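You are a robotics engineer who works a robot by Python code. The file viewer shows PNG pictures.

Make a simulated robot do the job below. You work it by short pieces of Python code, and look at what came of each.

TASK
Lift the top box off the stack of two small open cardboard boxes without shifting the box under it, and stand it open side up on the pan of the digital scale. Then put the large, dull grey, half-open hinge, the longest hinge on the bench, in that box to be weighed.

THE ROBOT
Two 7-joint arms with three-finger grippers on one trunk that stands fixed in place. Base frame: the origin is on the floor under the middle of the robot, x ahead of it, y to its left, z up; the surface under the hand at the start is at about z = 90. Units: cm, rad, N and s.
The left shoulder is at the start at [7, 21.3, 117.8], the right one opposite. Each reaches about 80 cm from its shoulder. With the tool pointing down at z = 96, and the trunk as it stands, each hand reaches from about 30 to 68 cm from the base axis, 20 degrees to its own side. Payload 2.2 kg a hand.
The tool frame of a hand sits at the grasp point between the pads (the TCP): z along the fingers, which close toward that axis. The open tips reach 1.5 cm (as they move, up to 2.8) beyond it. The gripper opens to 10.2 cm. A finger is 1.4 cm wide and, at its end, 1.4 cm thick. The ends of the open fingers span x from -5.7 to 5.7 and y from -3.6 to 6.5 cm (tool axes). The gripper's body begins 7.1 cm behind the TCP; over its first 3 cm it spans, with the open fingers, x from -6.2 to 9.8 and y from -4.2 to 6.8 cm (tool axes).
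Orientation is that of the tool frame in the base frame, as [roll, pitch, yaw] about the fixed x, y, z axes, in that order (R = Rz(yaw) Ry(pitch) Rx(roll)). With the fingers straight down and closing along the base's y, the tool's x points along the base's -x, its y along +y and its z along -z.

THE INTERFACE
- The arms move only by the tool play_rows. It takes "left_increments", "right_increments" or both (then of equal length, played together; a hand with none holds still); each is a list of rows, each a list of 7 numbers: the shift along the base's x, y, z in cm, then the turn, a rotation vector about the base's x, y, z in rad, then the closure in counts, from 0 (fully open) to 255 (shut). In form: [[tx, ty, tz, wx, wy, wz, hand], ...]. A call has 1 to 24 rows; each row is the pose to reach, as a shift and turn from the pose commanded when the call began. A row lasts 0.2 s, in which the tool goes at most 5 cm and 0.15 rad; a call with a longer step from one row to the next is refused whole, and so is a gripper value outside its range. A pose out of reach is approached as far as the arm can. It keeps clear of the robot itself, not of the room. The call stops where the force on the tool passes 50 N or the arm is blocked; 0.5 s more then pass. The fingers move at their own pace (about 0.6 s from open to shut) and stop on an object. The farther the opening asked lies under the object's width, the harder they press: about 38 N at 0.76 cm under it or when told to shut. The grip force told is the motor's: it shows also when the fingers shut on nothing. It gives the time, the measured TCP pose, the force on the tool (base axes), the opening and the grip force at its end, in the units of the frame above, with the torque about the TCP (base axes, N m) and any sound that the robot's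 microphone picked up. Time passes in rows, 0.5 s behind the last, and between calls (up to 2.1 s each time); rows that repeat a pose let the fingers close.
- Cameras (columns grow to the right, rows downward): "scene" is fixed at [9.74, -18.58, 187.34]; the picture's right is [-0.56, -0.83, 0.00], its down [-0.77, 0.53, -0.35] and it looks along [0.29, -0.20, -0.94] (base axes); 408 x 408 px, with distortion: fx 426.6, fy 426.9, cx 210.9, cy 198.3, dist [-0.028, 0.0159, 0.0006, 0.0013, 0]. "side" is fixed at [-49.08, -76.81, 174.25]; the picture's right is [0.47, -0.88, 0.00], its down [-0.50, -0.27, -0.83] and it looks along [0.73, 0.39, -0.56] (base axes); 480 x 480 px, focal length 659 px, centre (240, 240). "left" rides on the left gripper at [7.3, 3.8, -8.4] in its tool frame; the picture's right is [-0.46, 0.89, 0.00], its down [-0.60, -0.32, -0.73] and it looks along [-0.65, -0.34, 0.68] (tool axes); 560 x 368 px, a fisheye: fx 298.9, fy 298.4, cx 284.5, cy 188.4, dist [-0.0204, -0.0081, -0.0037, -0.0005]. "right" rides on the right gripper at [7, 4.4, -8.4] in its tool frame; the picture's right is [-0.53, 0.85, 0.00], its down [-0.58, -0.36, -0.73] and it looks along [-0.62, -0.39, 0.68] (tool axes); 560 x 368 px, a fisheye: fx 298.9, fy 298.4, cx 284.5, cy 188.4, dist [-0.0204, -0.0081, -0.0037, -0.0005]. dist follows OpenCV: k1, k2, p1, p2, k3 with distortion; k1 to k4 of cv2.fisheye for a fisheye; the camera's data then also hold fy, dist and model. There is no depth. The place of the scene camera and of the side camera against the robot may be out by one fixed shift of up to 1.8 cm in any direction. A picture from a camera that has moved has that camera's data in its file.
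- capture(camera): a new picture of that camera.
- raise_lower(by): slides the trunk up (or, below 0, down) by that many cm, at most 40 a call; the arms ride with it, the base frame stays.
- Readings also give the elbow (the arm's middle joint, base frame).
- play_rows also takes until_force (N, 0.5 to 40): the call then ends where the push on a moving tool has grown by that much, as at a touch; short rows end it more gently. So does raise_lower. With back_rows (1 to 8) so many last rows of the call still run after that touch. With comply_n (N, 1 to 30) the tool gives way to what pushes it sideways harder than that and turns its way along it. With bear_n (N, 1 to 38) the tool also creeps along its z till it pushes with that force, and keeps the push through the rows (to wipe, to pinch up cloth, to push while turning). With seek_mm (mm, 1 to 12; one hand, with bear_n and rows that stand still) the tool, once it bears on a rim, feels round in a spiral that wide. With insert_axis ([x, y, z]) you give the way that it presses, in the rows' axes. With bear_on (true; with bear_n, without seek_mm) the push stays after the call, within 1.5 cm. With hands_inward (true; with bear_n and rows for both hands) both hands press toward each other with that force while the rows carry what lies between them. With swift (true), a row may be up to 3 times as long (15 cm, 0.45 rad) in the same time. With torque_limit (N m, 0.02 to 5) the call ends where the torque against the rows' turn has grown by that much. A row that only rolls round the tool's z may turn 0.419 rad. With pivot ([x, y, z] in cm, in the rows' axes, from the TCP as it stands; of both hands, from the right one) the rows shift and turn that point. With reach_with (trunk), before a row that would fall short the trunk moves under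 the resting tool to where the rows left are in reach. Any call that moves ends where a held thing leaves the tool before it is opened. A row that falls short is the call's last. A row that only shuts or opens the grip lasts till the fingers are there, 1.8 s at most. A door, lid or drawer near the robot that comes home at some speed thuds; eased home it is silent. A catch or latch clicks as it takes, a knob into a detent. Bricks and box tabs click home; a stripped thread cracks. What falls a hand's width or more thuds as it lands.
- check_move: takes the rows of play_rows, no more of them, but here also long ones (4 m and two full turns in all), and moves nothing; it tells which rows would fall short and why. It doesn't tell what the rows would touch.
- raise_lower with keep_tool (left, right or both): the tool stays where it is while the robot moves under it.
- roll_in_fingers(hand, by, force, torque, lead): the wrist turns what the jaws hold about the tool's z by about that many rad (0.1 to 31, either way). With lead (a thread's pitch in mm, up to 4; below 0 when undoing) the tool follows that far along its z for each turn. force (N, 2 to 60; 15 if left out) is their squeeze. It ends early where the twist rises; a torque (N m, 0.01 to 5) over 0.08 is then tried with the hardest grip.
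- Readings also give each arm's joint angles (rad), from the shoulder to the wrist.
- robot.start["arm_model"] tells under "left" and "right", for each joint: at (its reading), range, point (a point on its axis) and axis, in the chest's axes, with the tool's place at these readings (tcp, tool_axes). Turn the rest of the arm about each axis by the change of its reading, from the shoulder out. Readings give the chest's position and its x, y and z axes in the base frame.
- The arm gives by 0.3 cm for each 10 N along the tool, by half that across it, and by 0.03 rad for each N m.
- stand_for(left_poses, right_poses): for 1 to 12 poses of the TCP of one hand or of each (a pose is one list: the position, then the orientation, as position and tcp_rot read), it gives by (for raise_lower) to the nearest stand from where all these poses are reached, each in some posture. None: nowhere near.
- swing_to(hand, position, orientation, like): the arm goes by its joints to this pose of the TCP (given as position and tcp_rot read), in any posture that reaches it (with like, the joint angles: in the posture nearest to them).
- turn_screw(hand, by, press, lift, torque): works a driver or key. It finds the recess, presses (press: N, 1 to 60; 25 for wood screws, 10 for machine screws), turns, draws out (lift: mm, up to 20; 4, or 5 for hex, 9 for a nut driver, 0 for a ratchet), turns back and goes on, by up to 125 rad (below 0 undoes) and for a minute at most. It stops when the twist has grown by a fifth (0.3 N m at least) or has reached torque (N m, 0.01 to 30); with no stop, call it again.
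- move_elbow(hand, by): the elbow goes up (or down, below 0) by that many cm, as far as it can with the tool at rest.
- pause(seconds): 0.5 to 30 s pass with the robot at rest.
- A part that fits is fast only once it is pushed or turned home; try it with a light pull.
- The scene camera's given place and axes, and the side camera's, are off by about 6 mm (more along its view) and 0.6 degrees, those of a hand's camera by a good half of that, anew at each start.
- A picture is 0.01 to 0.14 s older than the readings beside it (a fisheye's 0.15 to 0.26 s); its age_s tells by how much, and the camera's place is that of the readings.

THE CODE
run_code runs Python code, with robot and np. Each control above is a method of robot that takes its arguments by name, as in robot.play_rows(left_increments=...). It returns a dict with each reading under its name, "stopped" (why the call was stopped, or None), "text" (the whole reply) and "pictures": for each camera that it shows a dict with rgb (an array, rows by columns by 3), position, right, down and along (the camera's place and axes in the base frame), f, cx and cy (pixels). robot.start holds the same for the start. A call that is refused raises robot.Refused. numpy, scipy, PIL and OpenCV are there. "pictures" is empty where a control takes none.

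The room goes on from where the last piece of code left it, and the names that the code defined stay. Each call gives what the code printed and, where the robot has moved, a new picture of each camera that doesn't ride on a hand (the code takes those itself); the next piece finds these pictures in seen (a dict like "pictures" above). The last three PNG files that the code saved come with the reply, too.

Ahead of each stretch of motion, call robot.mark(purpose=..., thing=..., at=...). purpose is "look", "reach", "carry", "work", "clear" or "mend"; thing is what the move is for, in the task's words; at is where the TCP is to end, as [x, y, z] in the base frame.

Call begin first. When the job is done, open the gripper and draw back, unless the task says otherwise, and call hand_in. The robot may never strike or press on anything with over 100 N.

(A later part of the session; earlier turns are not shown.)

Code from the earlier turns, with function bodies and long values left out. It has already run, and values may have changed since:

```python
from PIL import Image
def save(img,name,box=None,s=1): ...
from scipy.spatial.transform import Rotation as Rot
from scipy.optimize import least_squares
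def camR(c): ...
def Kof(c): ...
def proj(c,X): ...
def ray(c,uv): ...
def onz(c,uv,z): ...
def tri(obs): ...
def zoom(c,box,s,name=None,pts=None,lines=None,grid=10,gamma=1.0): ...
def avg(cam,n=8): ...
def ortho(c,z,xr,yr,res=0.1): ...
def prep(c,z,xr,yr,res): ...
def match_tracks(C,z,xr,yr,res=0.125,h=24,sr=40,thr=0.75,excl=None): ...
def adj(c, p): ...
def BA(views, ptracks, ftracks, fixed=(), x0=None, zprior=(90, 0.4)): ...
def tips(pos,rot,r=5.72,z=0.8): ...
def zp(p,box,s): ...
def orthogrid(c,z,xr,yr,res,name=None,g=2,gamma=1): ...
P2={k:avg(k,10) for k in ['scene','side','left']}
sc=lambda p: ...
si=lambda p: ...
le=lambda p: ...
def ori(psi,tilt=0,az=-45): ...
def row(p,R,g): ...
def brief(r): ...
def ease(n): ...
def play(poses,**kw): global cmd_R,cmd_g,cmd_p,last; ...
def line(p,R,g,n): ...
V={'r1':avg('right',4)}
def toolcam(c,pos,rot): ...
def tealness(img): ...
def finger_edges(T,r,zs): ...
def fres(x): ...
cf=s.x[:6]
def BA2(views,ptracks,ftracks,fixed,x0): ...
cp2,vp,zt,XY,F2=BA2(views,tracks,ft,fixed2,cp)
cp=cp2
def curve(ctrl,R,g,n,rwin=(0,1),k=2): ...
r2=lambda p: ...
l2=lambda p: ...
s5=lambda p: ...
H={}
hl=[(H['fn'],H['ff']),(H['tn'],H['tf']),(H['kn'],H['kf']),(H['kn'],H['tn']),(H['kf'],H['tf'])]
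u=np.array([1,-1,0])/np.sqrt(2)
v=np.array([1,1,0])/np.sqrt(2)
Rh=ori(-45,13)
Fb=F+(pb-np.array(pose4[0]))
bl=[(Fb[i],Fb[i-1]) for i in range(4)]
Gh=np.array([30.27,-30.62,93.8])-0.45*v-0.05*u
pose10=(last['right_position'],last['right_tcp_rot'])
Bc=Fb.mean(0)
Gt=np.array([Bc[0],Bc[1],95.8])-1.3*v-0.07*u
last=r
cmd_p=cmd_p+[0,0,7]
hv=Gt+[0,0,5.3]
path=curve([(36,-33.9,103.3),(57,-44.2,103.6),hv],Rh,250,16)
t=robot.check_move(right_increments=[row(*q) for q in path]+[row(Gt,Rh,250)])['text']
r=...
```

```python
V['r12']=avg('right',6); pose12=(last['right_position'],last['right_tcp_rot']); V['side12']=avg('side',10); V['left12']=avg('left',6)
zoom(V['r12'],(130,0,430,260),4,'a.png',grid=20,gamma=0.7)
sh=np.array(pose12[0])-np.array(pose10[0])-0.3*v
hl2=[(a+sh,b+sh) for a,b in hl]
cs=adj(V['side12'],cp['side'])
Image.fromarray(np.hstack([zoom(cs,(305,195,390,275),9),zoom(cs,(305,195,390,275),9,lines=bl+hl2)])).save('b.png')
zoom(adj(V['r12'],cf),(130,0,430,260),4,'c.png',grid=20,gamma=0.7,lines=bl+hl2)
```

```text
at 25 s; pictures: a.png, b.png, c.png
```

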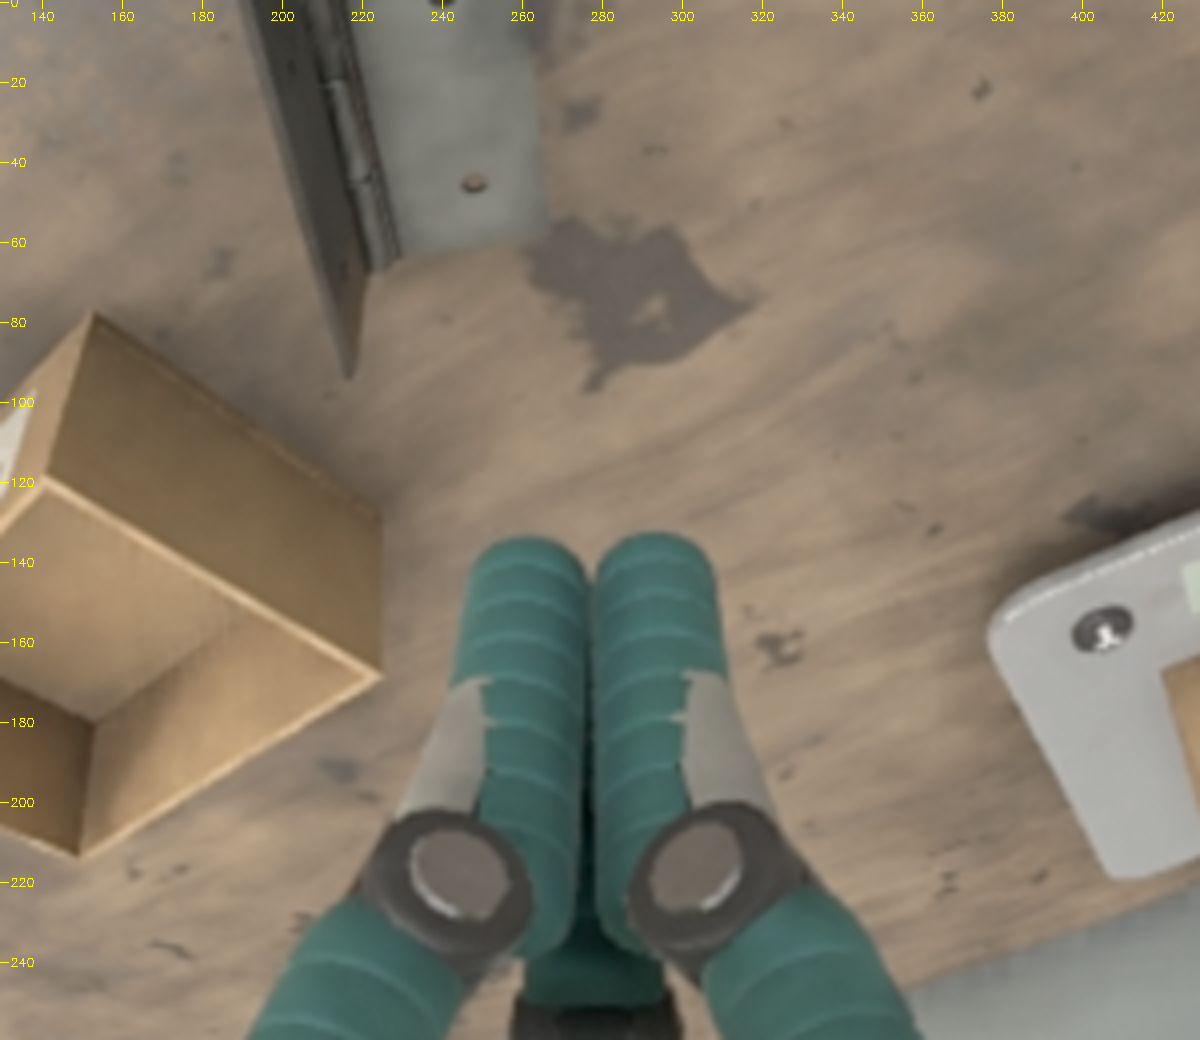

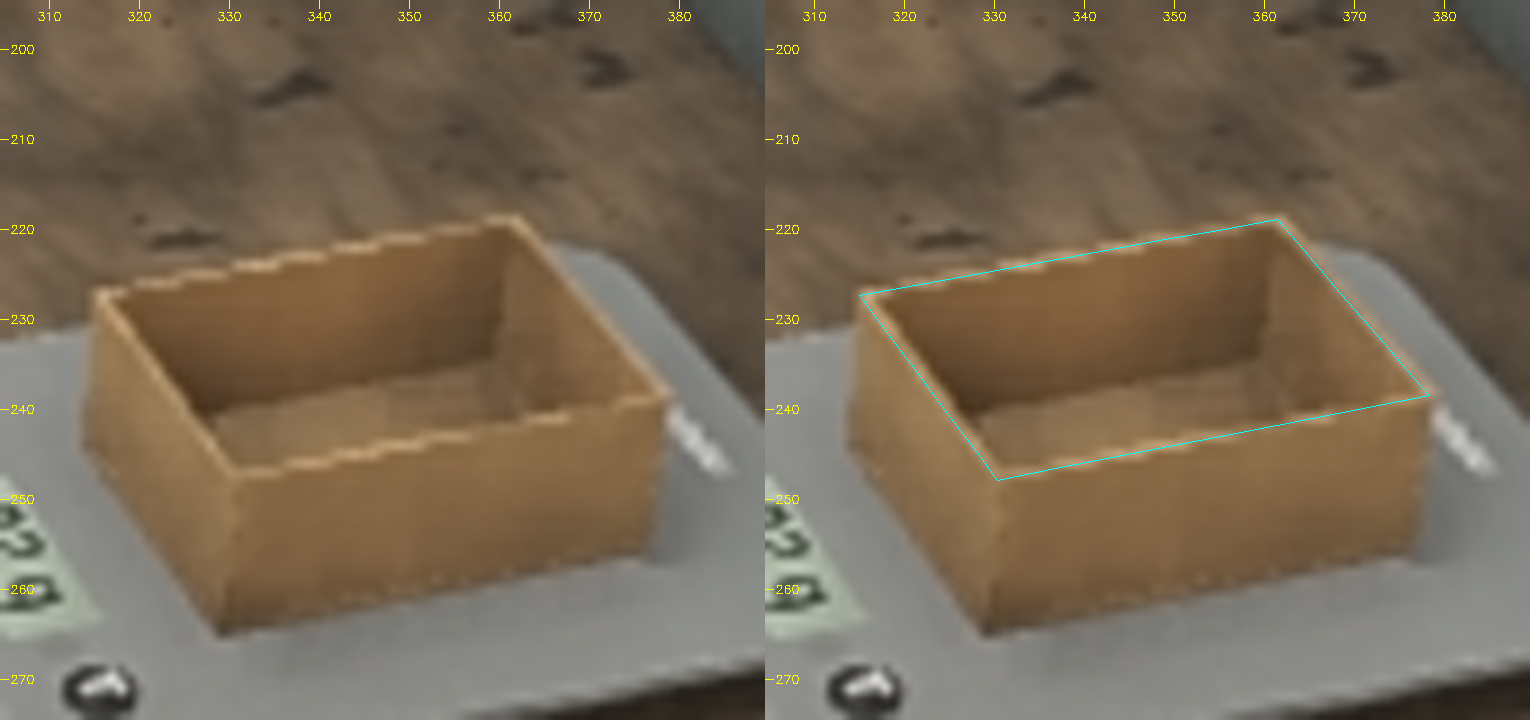

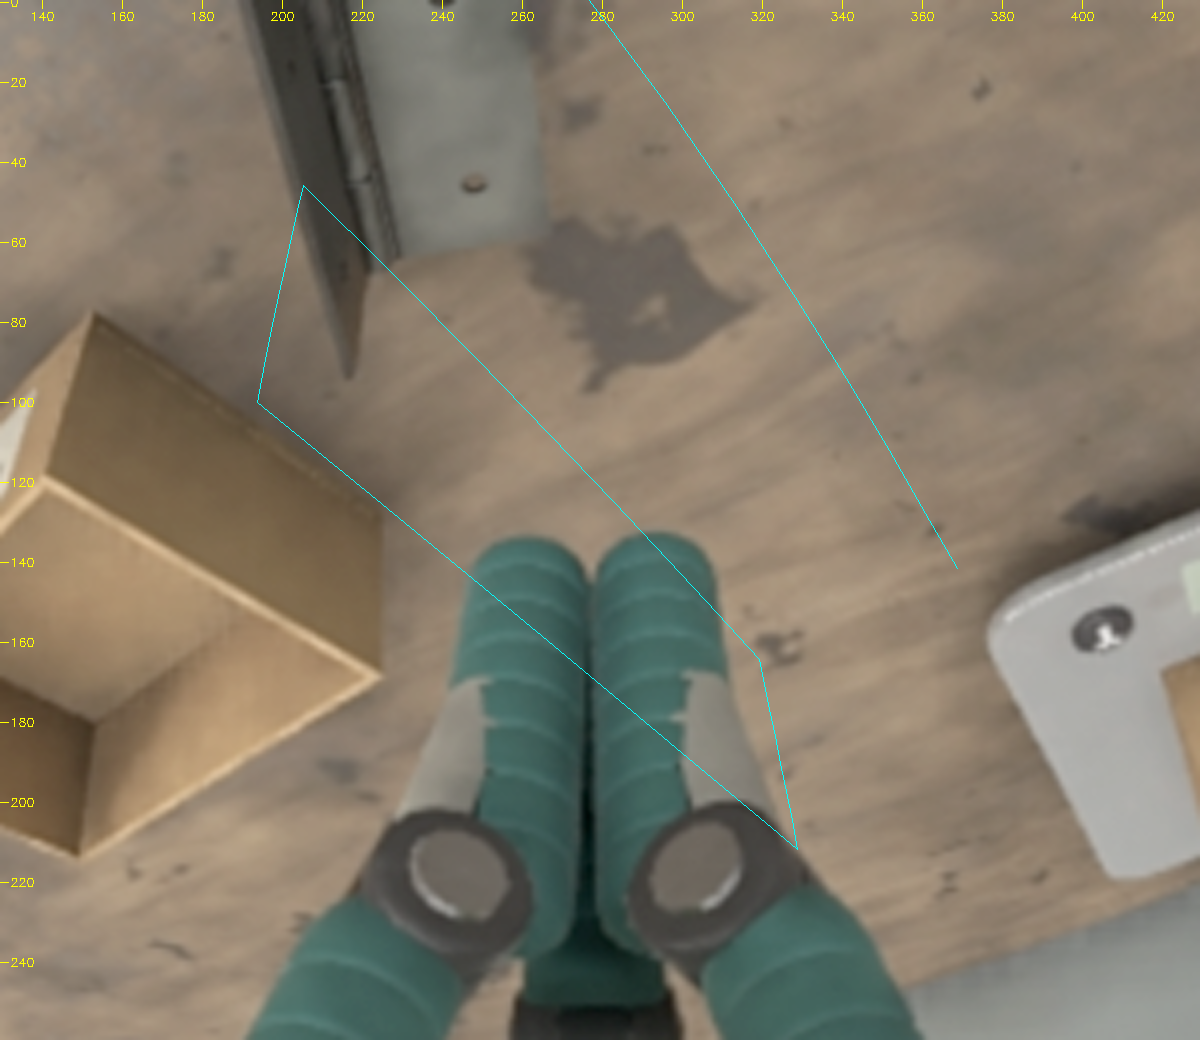

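```python
print(last['text'])
V['scene12']=avg('scene',10)
a=zoom(P2['scene'],(90,180,300,280),6,grid=10); b=zoom(V['scene12'],(90,180,300,280),6,grid=10)
Image.fromarray(np.vstack([a,b])).save('a.png')
zoom(V['left12'],(10,10,210,150),6,'b.png',gamma=0.7)
Image.fromarray(np.vstack([zoom(V['side5'],(175,295,320,390),7,gamma=0.7),zoom(V['side12'],(175,295,320,390),7,gamma=0.7)])).save('c.png')
```

```text
time: 24.7
left_position: [41.26, 0.02, 118.77]
left_tcp_rot: [-3.141, 0.0, 3.14]
left_contact_force: [0.4, 0.6, -0.4]
left_torque: [0.02, 0.02, 0.02]
left_opening: 10.01
left_gripper_force: 0.0
left_joint angles: [2.152, 0.141, -1.34, 1.241, 2.065, -2.014, 1.283]
left_elbow: [32.06, 22.67, 126.89]
right_position: [34.79, -33.29, 102.08]
right_tcp_rot: [-3.139, 0.23, 2.358]
right_contact_force: [-0.1, 0.0, 0.1]
right_torque: [0.04, -0.01, -0.03]
right_opening: 0.04
right_gripper_force: 3.1
right_joint angles: [-0.124, 1.941, 0.489, 2.306, 1.845, -1.587, 1.632]
right_elbow: [11.15, -49.26, 121.48]
right joints allow a turn about the tool's z of: [1.396, -4.538]
trunk travel left (down, up): [-63.5, 30.5]
chest position: [0.06, 0.06, 109.75]
chest axes: [[1.0, 0.0, 0.0], [0.0, 1.0, 0.0], [0.0, 0.0, 1.0]]
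stopped in row 5 (right hand): the held thing left the tool; the commanded pose is now the measured one
at 25 s; pictures: a.png, b.png, c.png
```

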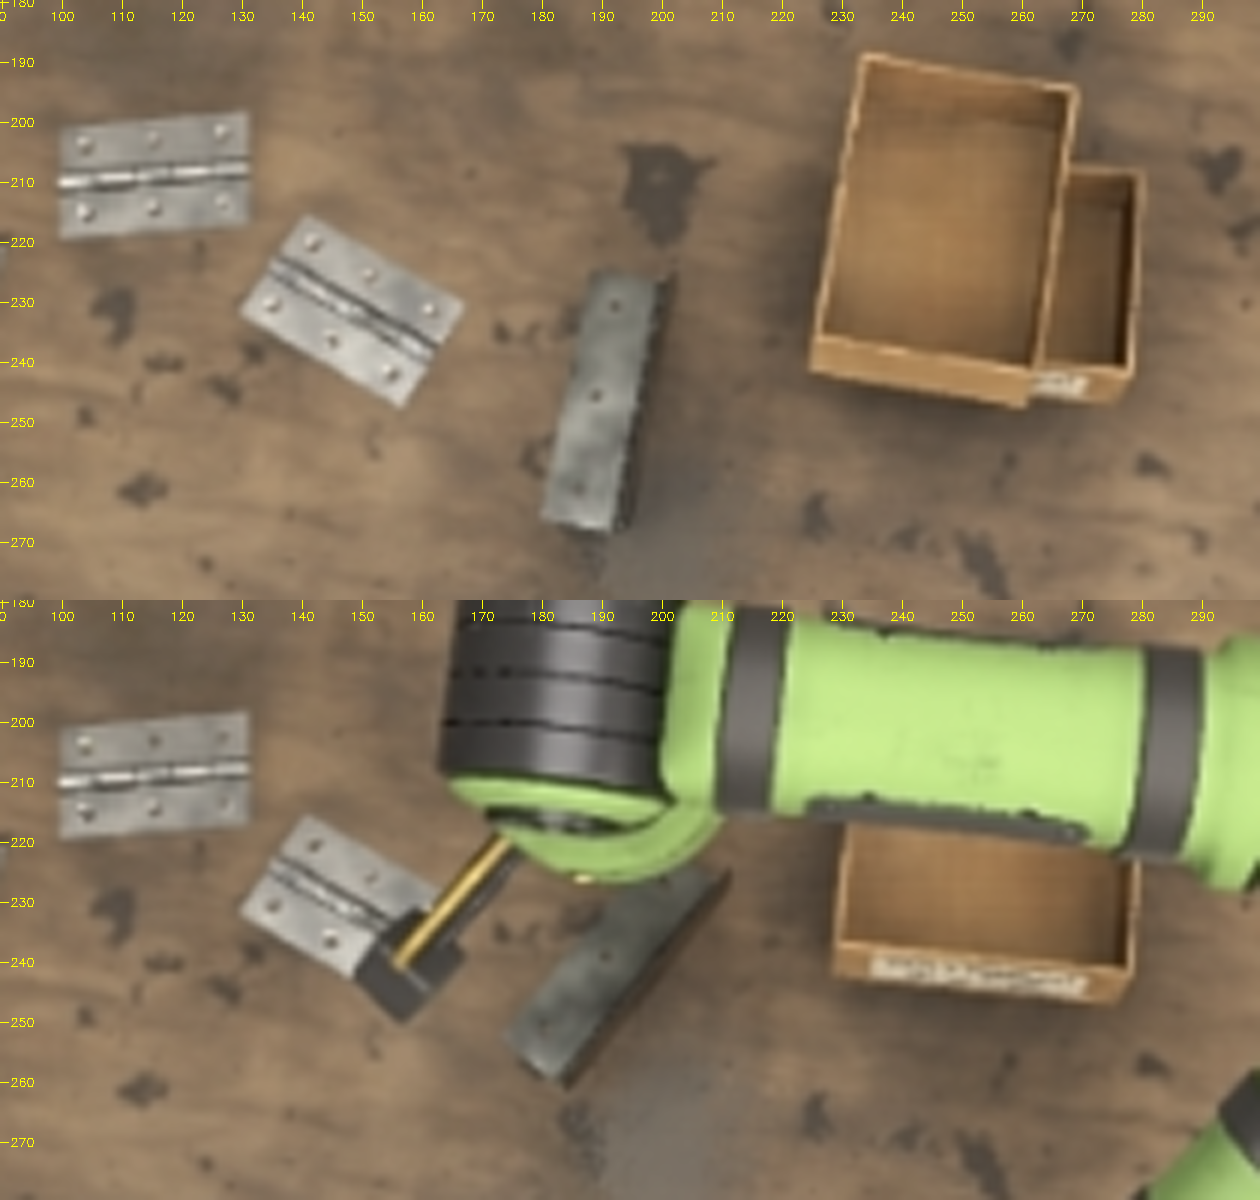

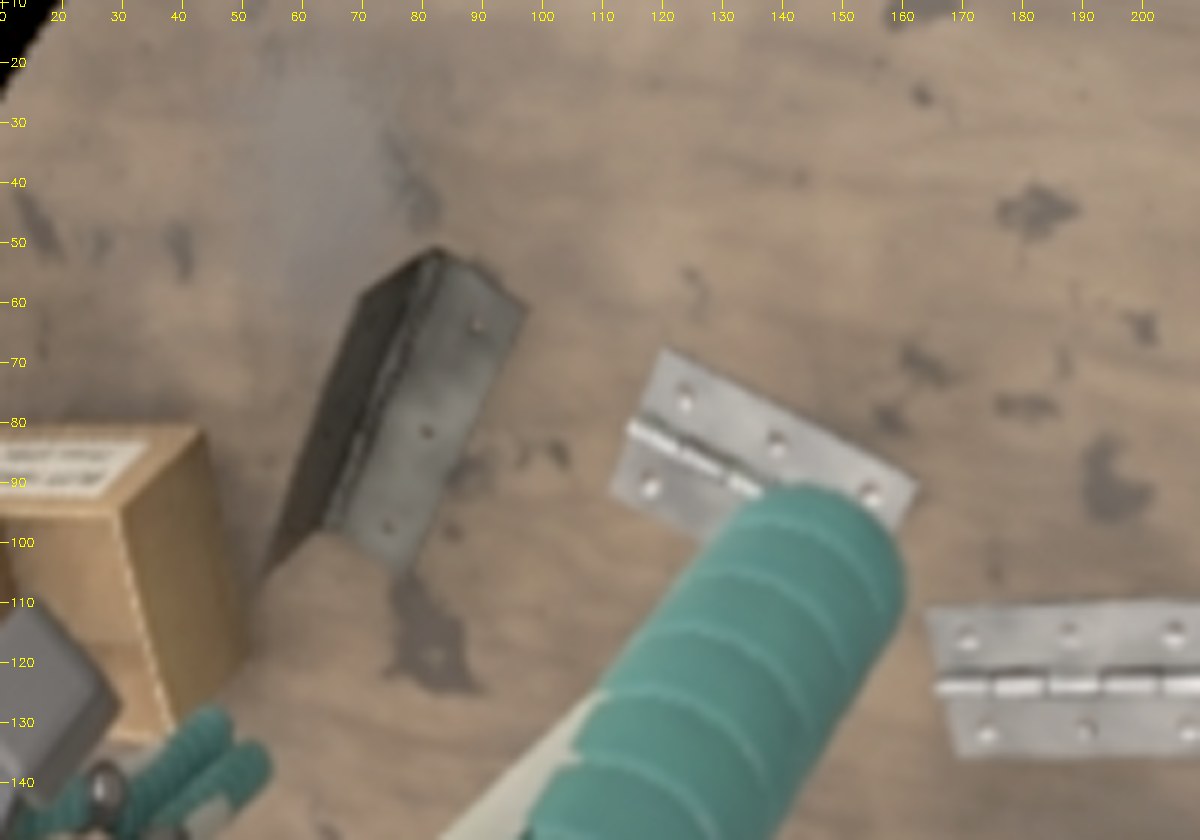

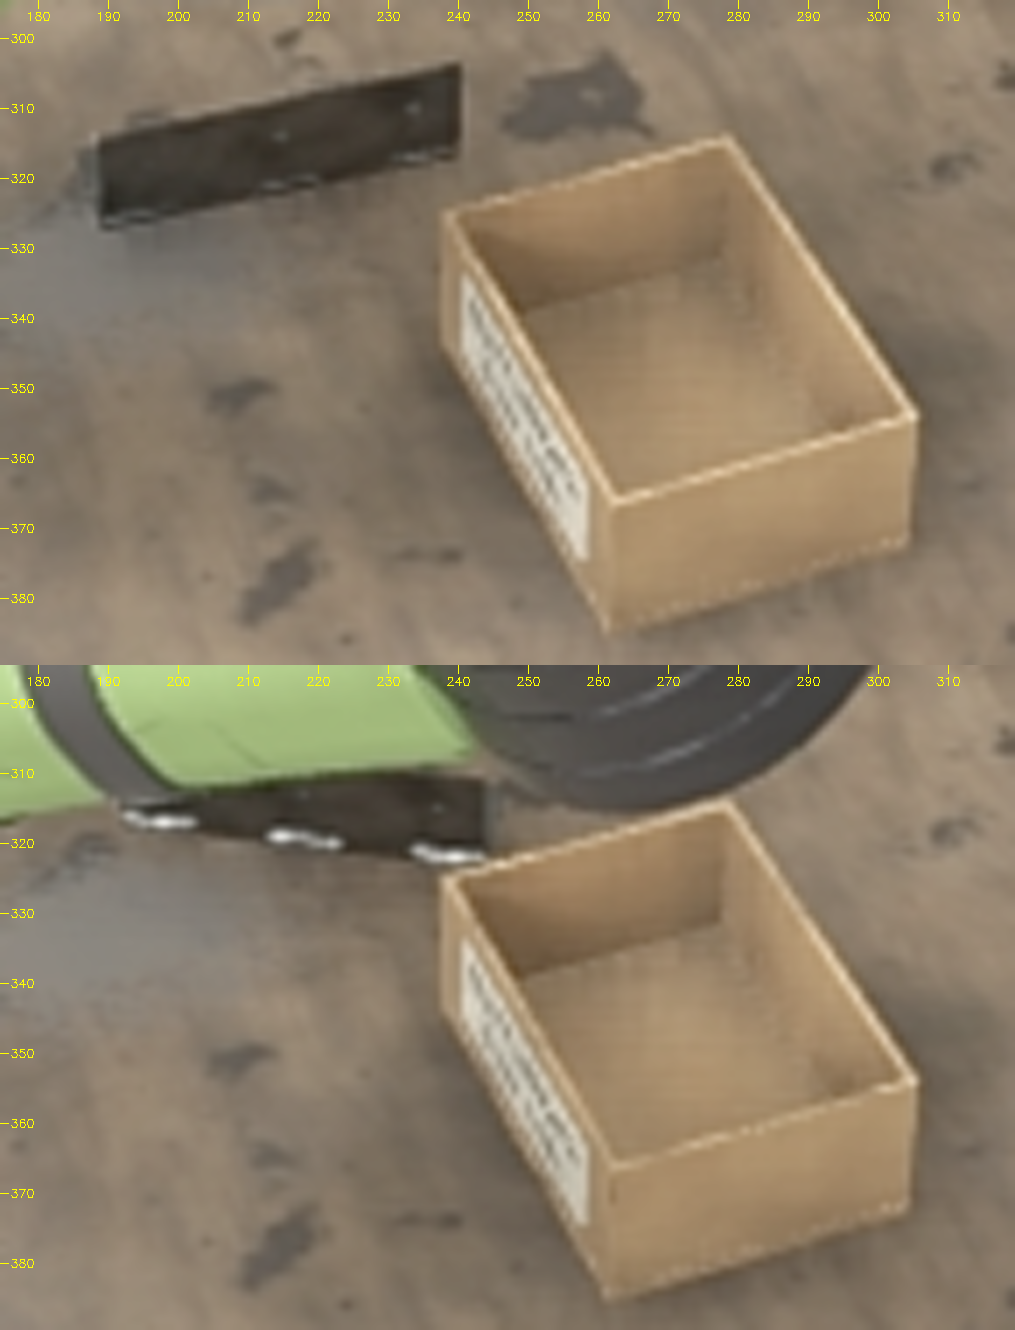

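```python
Cs=adj(V['scene12'],cp['scene']); Cl=adj(V['left12'],(vp['left']+vp['l2'])/2); Cr=adj(V['r12'],vp['r2']); Cd=adj(V['side12'],cp['side'])
a=lambda p:(Cs,zp((p[0],p[1]-600),(90,180),6)); b=lambda p:(Cl,zp(p,(10,10),6)); c=lambda p:(Cr,zp(p,(130,0),4)); d=lambda p:(Cd,zp((p[0],p[1]-665),(175,295),7))
ob=dict(fn=[a((500,1040)),b((530,307))],ff=[b((406,572)),c((550,236))],tn=[b((358,295))],tf=[b((262,585)),c((349,381)),a((731,870)),d((486,779))],
 kn=[a((564,1088)),b((436,247))],h1=[b((388,527)),c((474,183)),a((664,882))],h2=[b((428,432)),a((605,955)),c((442,-2))],h3=[b((478,325)),a((545,1026))])
for k,o in ob.items():
    if len(o)>1: print(k,tri(o))
L0=np.array([30.27,-30.62,0])
def mv(x,p): return np.array([x[0],x[1],0])+Rot.from_euler('z',x[2]).apply(p-L0)
s=least_squares(lambda x:np.concatenate([proj(cc,mv(x,H[k]))[0]-uv for k,o in ob.items() for cc,uv in o if cc is not Cr]),[31,-31,-0.4])
xh=s.x; print(xh[:2],np.degrees(xh[2])-45,s.fun)
for k in('ff','tf','h1'):
    for cc,uv in ob[k]:
        if cc is Cr: print(k,onz(Cr,uv,H[k][2])-mv(xh,H[k]))
azh=np.degrees(xh[2])-45; uh=np.array([np.cos(np.radians(azh)),np.sin(np.radians(azh)),0]); vh=np.cross([0,0,1],uh)
for dz in (0,-3,-5):
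    for t in (8,10,13):
        Rg=ori(azh,t,azh); Rt=ori(-45,t); Gg=np.array([xh[0],xh[1],93.6])-0.15*vh
        out=[robot.check_move(right_increments=[row(Gg+[0,0,4-dz],Rg,168),row(Gg-[ex,0,dz],Rg,168)])['text'] for ex in (0,1)]
        out+=[robot.check_move(right_increments=[row(hv+[ex*.91,-ex*.42,-dz],Rt,255),row(Gt+[ex*.91,-ex*.42,-dz],Rt,255)])['text'] for ex in (0,3)]
        import re
        print(dz,t,[(re.findall(r'short: (row [\d, ]+)',o)+re.findall(r'short by ([\d.]+)',o)) or 'ok' for o in out])
```

```text
fn (array([ 32.609, -25.174,  89.898]), [array([-0. , -0.1]), array([-0. , -0.2])])
ff (array([ 35.655, -35.172,  89.615]), [array([0.2, 1.2]), array([-2.2, -1.6])])
tf (array([ 32.322, -35.748,  93.449]), [array([-0.9,  0.2]), array([-0.3, -3.3]), array([-0.2, -0.6]), array([0.3, 0. ])])
kn (array([ 29.572, -26.123,  90.101]), [array([0., 0.]), array([0., 0.])])
h1 (array([ 34.141, -33.913,  90.107]), [array([-0.1,  0.4]), array([-0.6, -1.5]), array([ 0.1, -0.2])])
h2 (array([ 33.049, -30.417,  90.065]), [array([-0.2,  0.2]), array([ 0.2, -0.3]), array([-0.3, -1.9])])
h3 (array([ 31.997, -26.864,  89.897]), [array([0.1, 0.3]), array([0. , 0.2])])
[ 30.914 -30.852] -72.63833017727086 [-0.41  -0.239 -0.397  0.178 -0.04   0.861  0.675  0.542 -0.102 -0.112
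 -0.918 -0.451 -0.229 -0.286 -0.515  0.024 -0.264  0.258 -0.545 -0.178
 -0.218  0.439 -0.825 -0.242 -0.135  0.249 -0.827 -0.138 -0.126  0.762]
ff [ 0.163 -0.373  0.   ]
tf [-0.04  -0.464  0.   ]
h1 [ 0.166 -0.205  0.   ]
0 8 ['ok', 'ok', 'ok', ['row 1, 2 ', '2.3']]
0 10 ['ok', ['row 2 ', '0.8'], 'ok', ['row 1, 2 ', '1.7']]
0 13 ['ok', ['row 2 ', '2.2'], 'ok', ['row 1, 2 ', '0.8']]
-3 8 ['ok', 'ok', 'ok', ['row 1, 2 ', '2.8']]
-3 10 ['ok', 'ok', 'ok', ['row 1, 2 ', '2.2']]
-3 13 ['ok', 'ok', 'ok', ['row 1, 2 ', '1.2']]
-5 8 ['ok', 'ok', ['row 1 ', '0.8'], ['row 1, 2 ', '3.2']]
-5 10 ['ok', 'ok', 'ok', ['row 1, 2 ', '2.9']]
-5 13 ['ok', 'ok', 'ok', ['row 1, 2 ', '1.9']]
at 25 s; pictures: scene, side
```

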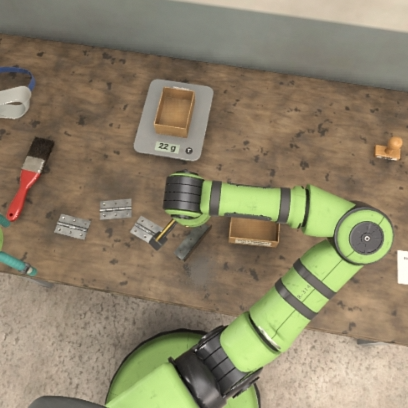

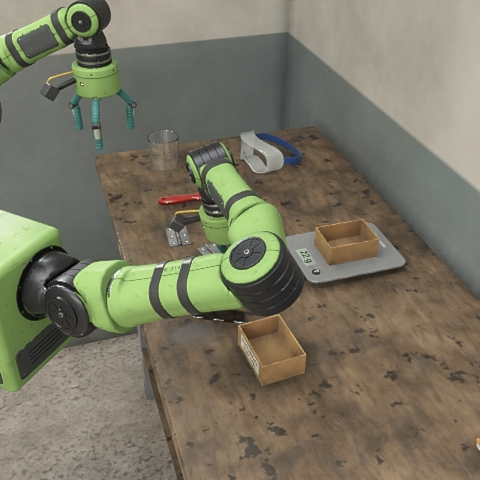

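```python
tl=9
Rg=ori(azh,tl,azh); Gg=np.array([xh[0],xh[1],93.6])-0.17*vh+0.05*uh
path=curve([Gg+[0.4,0,7.0],Gg+[0,0,4.0],Gg],Rg,168,11,rwin=(0,0.6))
print(np.array([p[0] for p in path]))
t=robot.check_move(right_increments=[row(*q) for q in path])['text']; print(t)
if 'every row' in t:
    robot.mark(purpose='mend',thing='large dull grey half-open hinge, fallen back on the bench',at=[float(x) for x in Gg])
    r=play(path)
    V['r13']=avg('right',3)
    o=zoom(V['r13'],(130,0,430,260),4,'a.png',grid=20,gamma=0.7)
    zoom(avg('left',3),(10,10,210,150),6,'b.png',gamma=0.7)
```

```text
[[ 34.585 -33.158 101.995]
 [ 34.026 -32.798 101.75 ]
 [ 33.202 -32.273 101.344]
 [ 32.218 -31.656 100.741]
 [ 31.258 -31.084  99.816]
 [ 30.893 -30.95   98.39 ]
 [ 30.815 -30.95   96.934]
 [ 30.782 -30.95   95.625]
 [ 30.769 -30.95   94.567]
 [ 30.766 -30.95   93.858]
 [ 30.766 -30.95   93.6  ]]
every row is in reach
t 27.2 stopped None | {'position': [30.55, -30.77, 93.56], 'tcp_rot': [3.14, 0.157, 1.878], 'contact_force': [-1.3, -0.3, -0.5], 'torque': [0.03, -0.01, -0.03], 'opening': 3.25, 'gripper_force': 0.2, 'joint angles': [-0.239, 1.943, 0.339, 2.496, 1.733, -1.435, 2.285], 'elbow': [12.12, -48.98, 120.56]} chest [-0.06, 0.04, 109.64]
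at 27 s; pictures: scene, side, a.png, b.png
```

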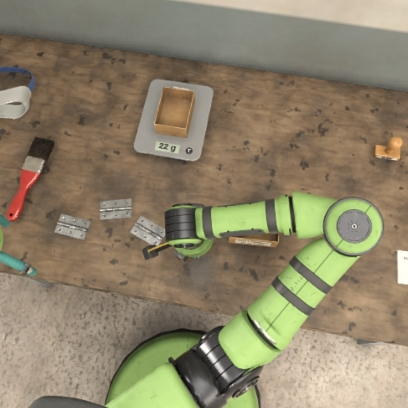

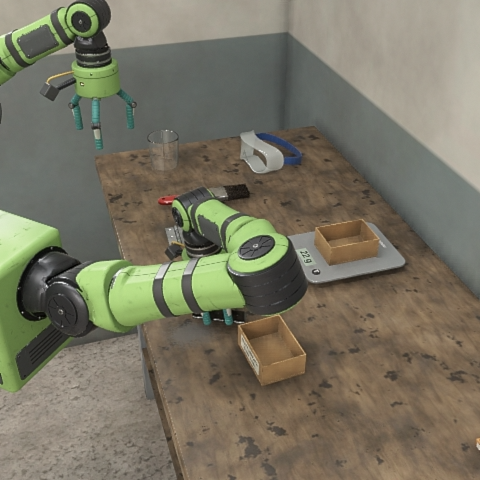

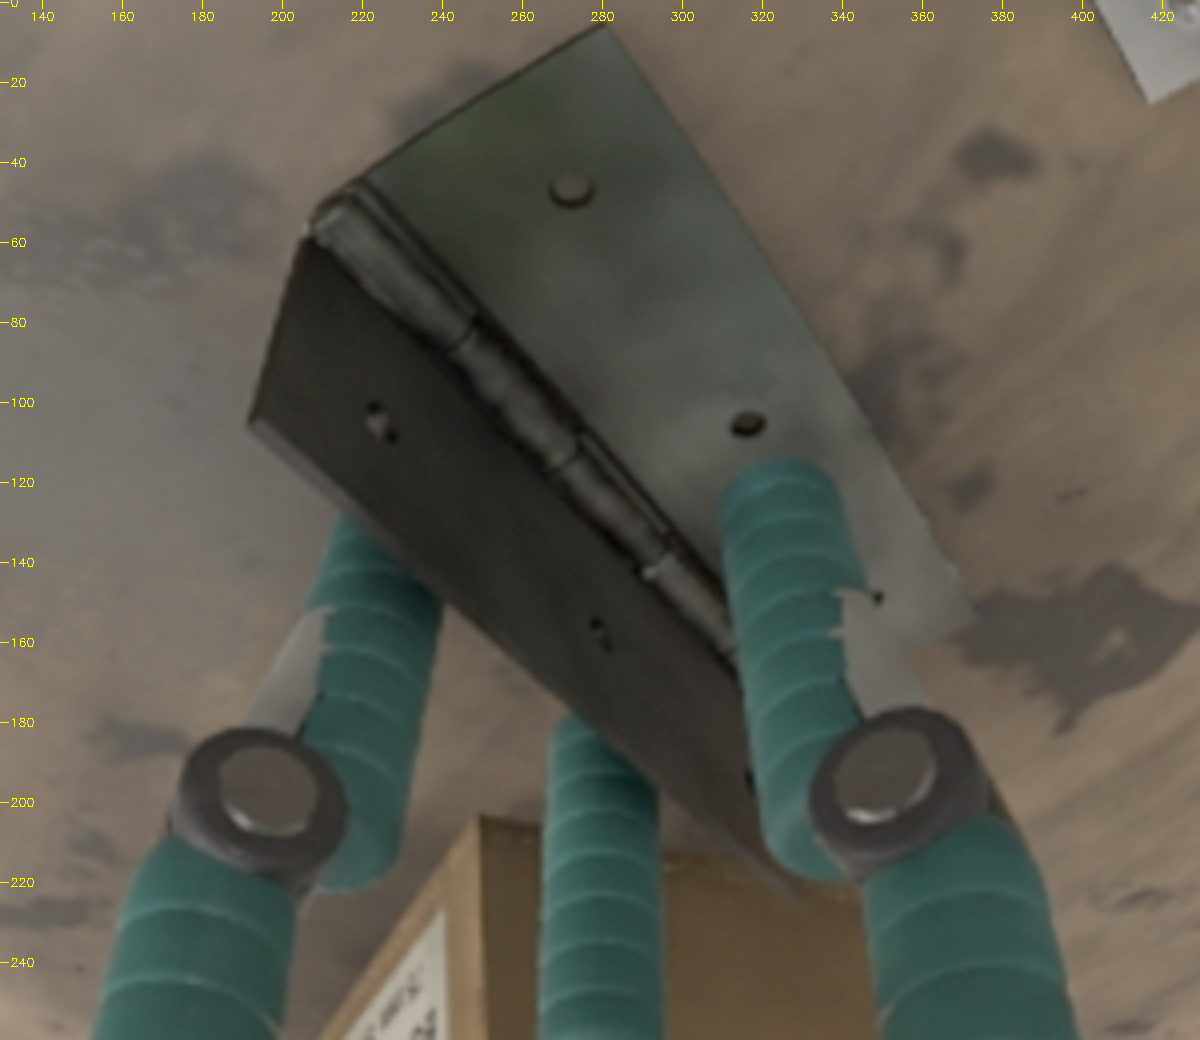

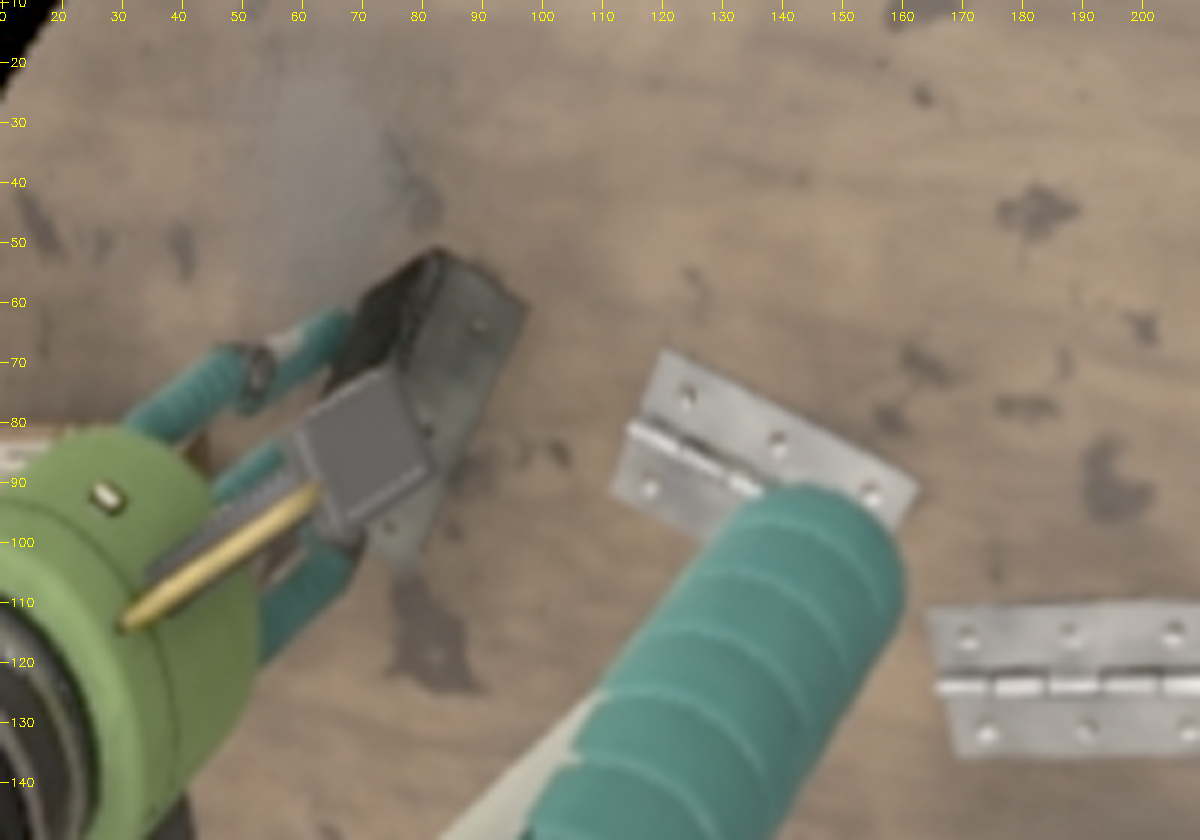

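```python
cmd_p=np.array(last['right_position']); Gg=cmd_p.copy()
r=play([(Gg,Rg,212),(Gg,Rg,255)])
V['r14']=avg('right',3); pose14=(last['right_position'],last['right_tcp_rot'])
o=zoom(V['r14'],(130,0,430,260),4,'a.png',grid=20,gamma=0.7)
```

```text
t 28.2 stopped None | {'position': [30.57, -30.78, 93.52], 'tcp_rot': [3.14, 0.157, 1.878], 'contact_force': [1.1, -0.7, -0.5], 'mean force': [0.34, -0.21, 0.1], 'torque': [0.0, -0.01, 0.0], 'opening': 0.25, 'gripper_force': 36.6, 'joint angles': [-0.239, 1.943, 0.339, 2.496, 1.733, -1.433, 2.285], 'elbow': [12.2, -49.13, 120.31]} chest [-0.06, 0.05, 109.63]
at 28 s; pictures: scene, side, a.png
```

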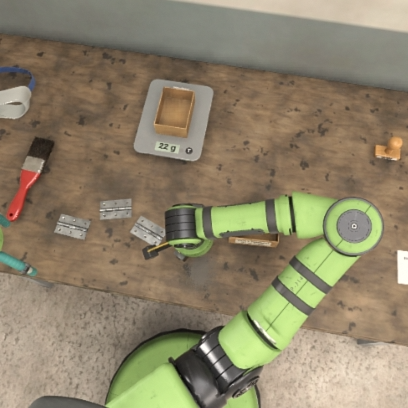

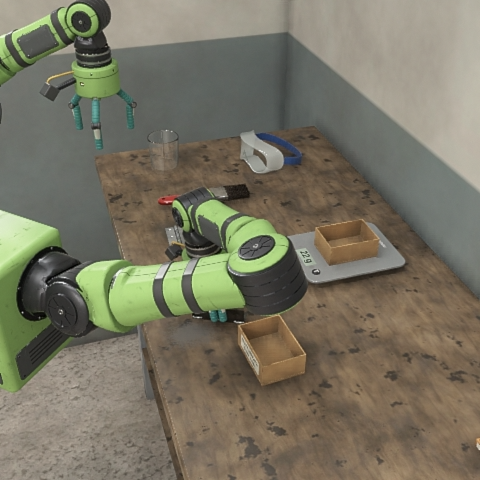

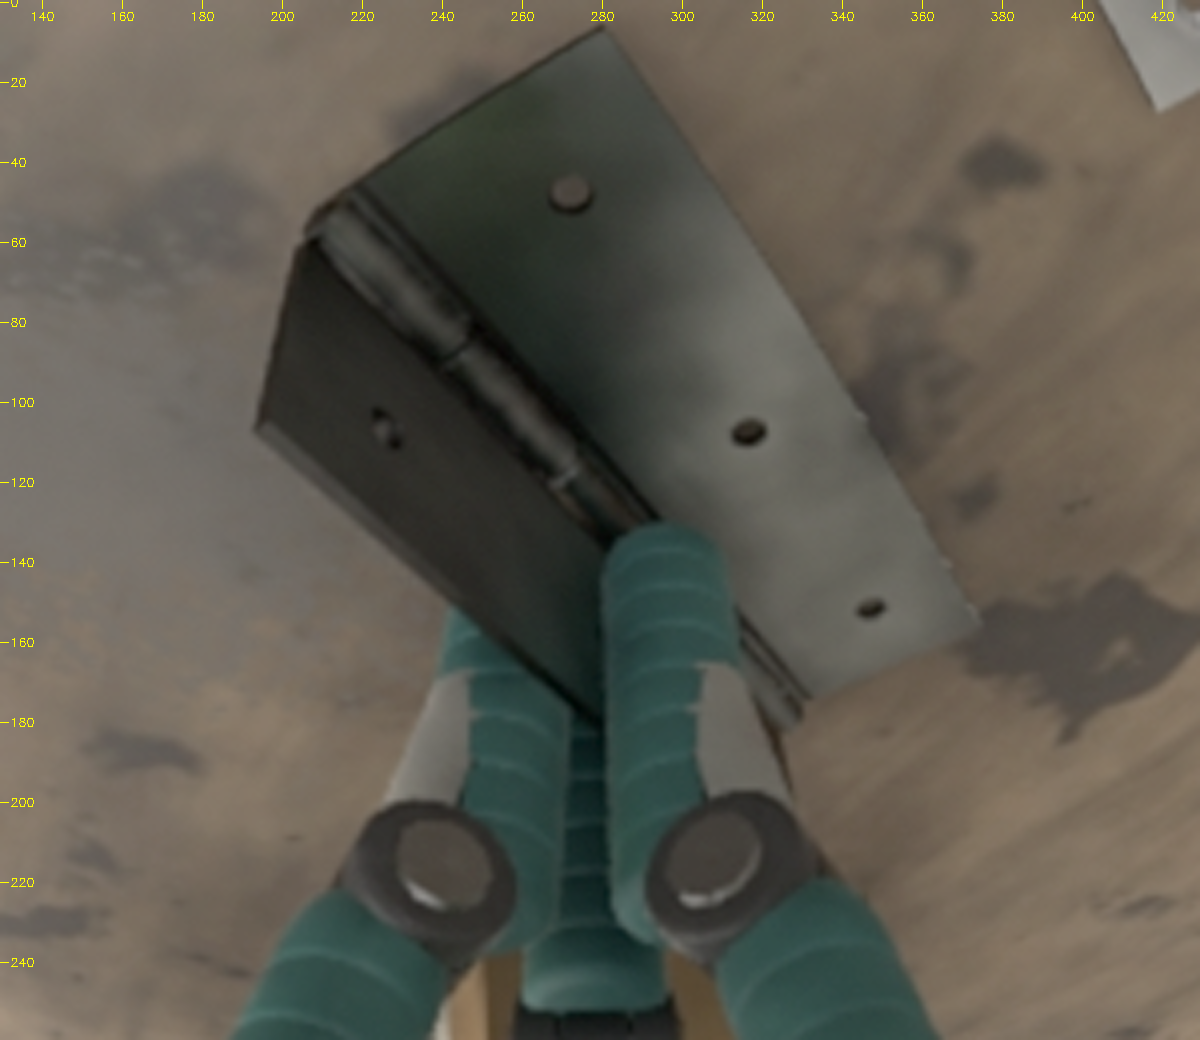

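```python
V['r14']=avg('right',4)
for q in (cf,vp['r2']):
    for img,pose,uu,vv,pts in ((V['r10'],pose10,u,v,[(554,185),(736,415),(858,581)]),(V['r14'],pose14,uh,vh,[(571,193),(748,432),(871,608)])):
        X=np.array([onz(adj(img,q),zp(p,(130,0),4),90.25) for p in pts])-pose[0]; print(X@uu,X@vv)
Rt=ori(-45,tl)
Gt=np.array([Bc[0],Bc[1],95.6])-1.3*v-0.2*u; hv=Gt+[0,0,5.3]
path=curve([Gg+[0.3,0,3.5],(40,-34,99.5),(49,-39,102.6),hv+[-2.0,1.2,1.6],hv],Rt,255,22,rwin=(0.15,0.8))
print(np.array([p[0] for p in path]))
t=robot.check_move(right_increments=[row(*q) for q in path]+[row(Gt,Rt,255)])['text']; print(t)
if 'every row' in t:
    robot.mark(purpose='carry',thing='large dull grey hinge into the box on the scale',at=[float(x) for x in Gt])
    r=play(path)
    V['r15']=avg('right',2)
    o=zoom(V['r15'],(130,0,430,260),4,'a.png',grid=20,gamma=0.7)
```

```text
[-3.314  0.451  4.189] [1.891 1.904 1.922]
[-3.25   0.513  4.258] [2.145 2.134 2.154]
[-3.525  0.169  3.85 ] [2.061 2.07  2.085]
[-3.456  0.243  3.936] [2.308 2.295 2.313]
[[ 30.573 -30.772  93.778]
 [ 30.691 -30.795  94.395]
 [ 31.043 -30.893  95.321]
 [ 31.803 -31.136  96.374]
 [ 33.033 -31.551  97.325]
 [ 34.649 -32.112  98.046]
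 [ 36.527 -32.787  98.579]
 [ 38.528 -33.586  99.148]
 [ 40.6   -34.506  99.773]
 [ 42.701 -35.537 100.444]
 [ 44.79  -36.662 101.148]
 [ 46.882 -37.837 101.757]
 [ 48.961 -39.025 102.191]
 [ 50.982 -40.2   102.45 ]
 [ 52.899 -41.332 102.549]
 [ 54.671 -42.39  102.513]
 [ 56.261 -43.341 102.354]
 [ 57.625 -44.157 102.078]
 [ 58.719 -44.812 101.714]
 [ 59.508 -45.285 101.327]
 [ 59.978 -45.567 101.02 ]
 [ 60.135 -45.661 100.9  ]]
every row is in reach
t 33.0 stopped None | {'position': [60.35, -45.78, 100.97], 'tcp_rot': [-3.14, 0.162, 2.354], 'contact_force': [0.5, 0.1, -1.7], 'torque': [-0.03, 0.04, 0.03], 'opening': 0.25, 'gripper_force': 37.2, 'joint angles': [-1.079, 2.519, 0.726, 0.658, 2.131, -1.454, 0.661], 'elbow': [30.41, -37.51, 120.04]} chest [-0.04, 0.04, 109.64]
at 33 s; pictures: scene, side, a.png
```

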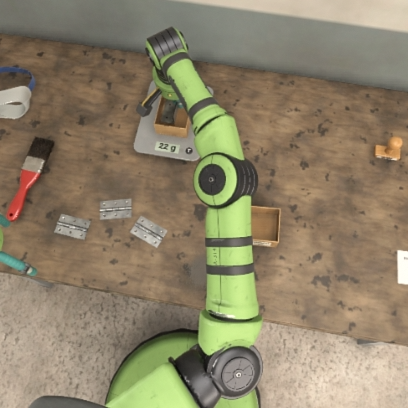

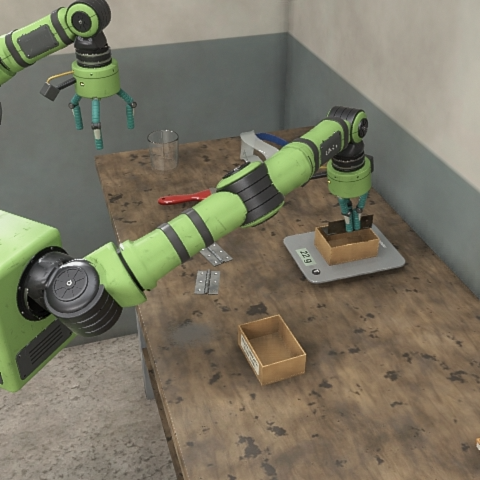

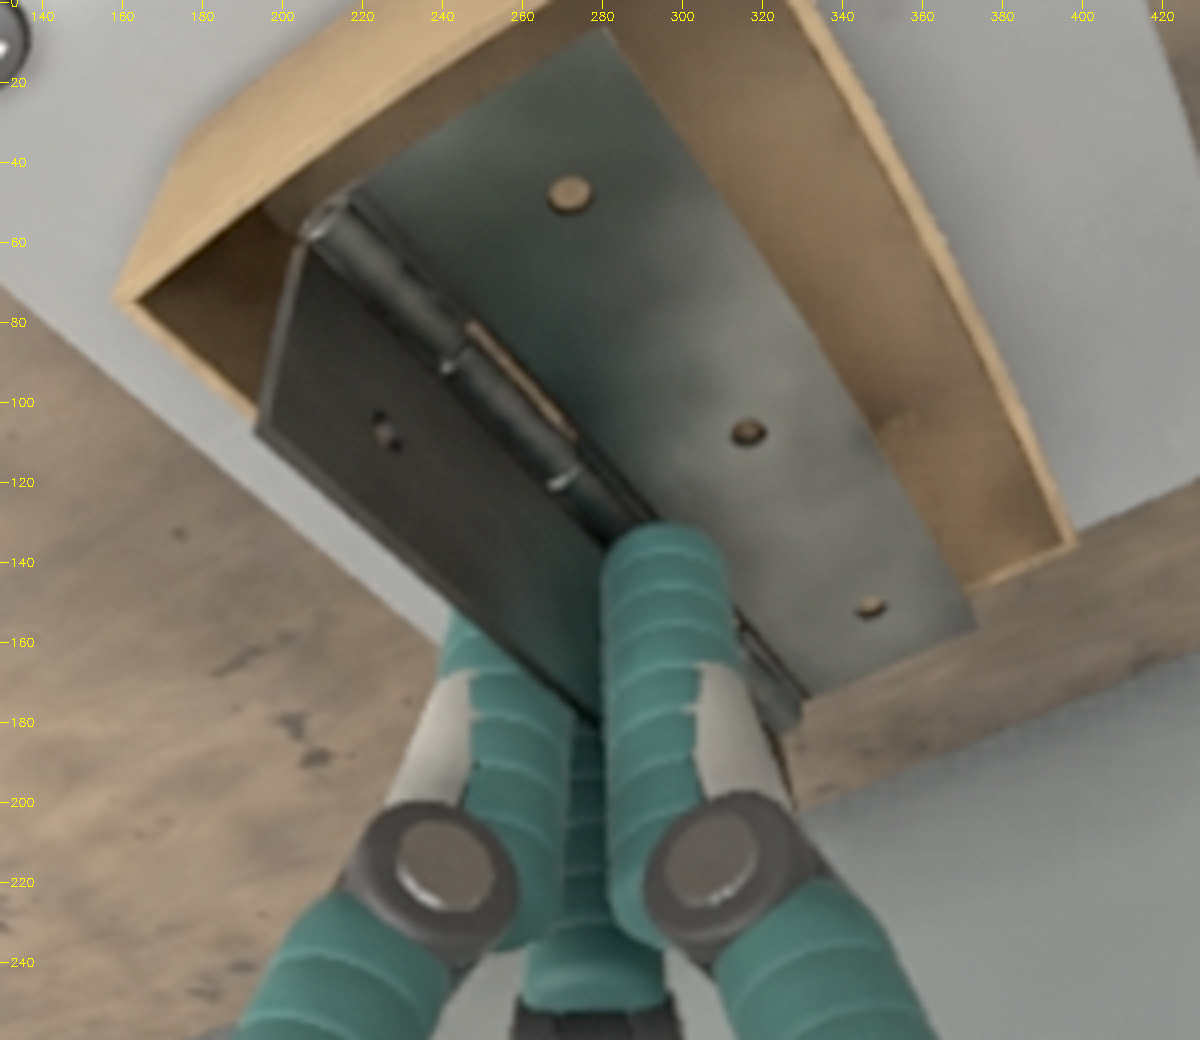

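```python
V['r15']=avg('right',6); pose15=(last['right_position'],last['right_tcp_rot']); V['side15']=avg('side',12); V['scene15']=avg('scene',10)
zh=90.28+pose15[0][2]-pose14[0][2]
for q in (cf,vp['r2']):
    c_=adj(V['r15'],q)
    for nm,z,pts in (('near wall',96.4,[(137,300),(260,202),(400,100),(550,3)]),('far wall',96.4,[(965,587),(1067,541)]),('hinge near',zh,[(372,178),(603,30)]),('hinge far',zh,[(812,700),(977,627)])):
        X=np.array([onz(c_,zp(p,(130,0),4),z) for p in pts])-pose15[0]; print(nm,X@u,X@v)
zoom(V['r15'],(130,0,430,260),4,'a.png',grid=20,gamma=0.7)
sh=np.array(pose15[0])+0.2*u+0.3*v-np.array([30.27,-30.62,pose14[0][2]])
hl2=[(p+sh,q+sh) for p,q in hl]
cs=adj(V['side15'],cp['side'])
Image.fromarray(np.hstack([zoom(cs,(310,205,385,270),10),zoom(cs,(310,205,385,270),10,lines=bl+hl2)])).save('b.png')
print('model hinge centre - box centre',(np.array(pose15[0])+0.2*u-Bc)@u)
```

```text
near wall [-4.805 -4.796 -4.805 -4.814] [-2.763 -0.794  1.137  2.975]
far wall [5.973 5.941] [3.285 5.031]
hinge near [-4.7   -4.716] [0.823 3.401]
hinge far [5.329 5.279] [0.652 3.318]
near wall [-4.962 -4.957 -4.968 -4.98 ] [-2.522 -0.585  1.312  3.116]
far wall [5.653 5.614] [3.421 5.139]
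hinge near [-4.88  -4.899] [1.018 3.542]
hinge far [4.995 4.933] [0.838 3.46 ]
model hinge centre - box centre 0.23617373263989344
at 33 s; pictures: a.png, b.png
```

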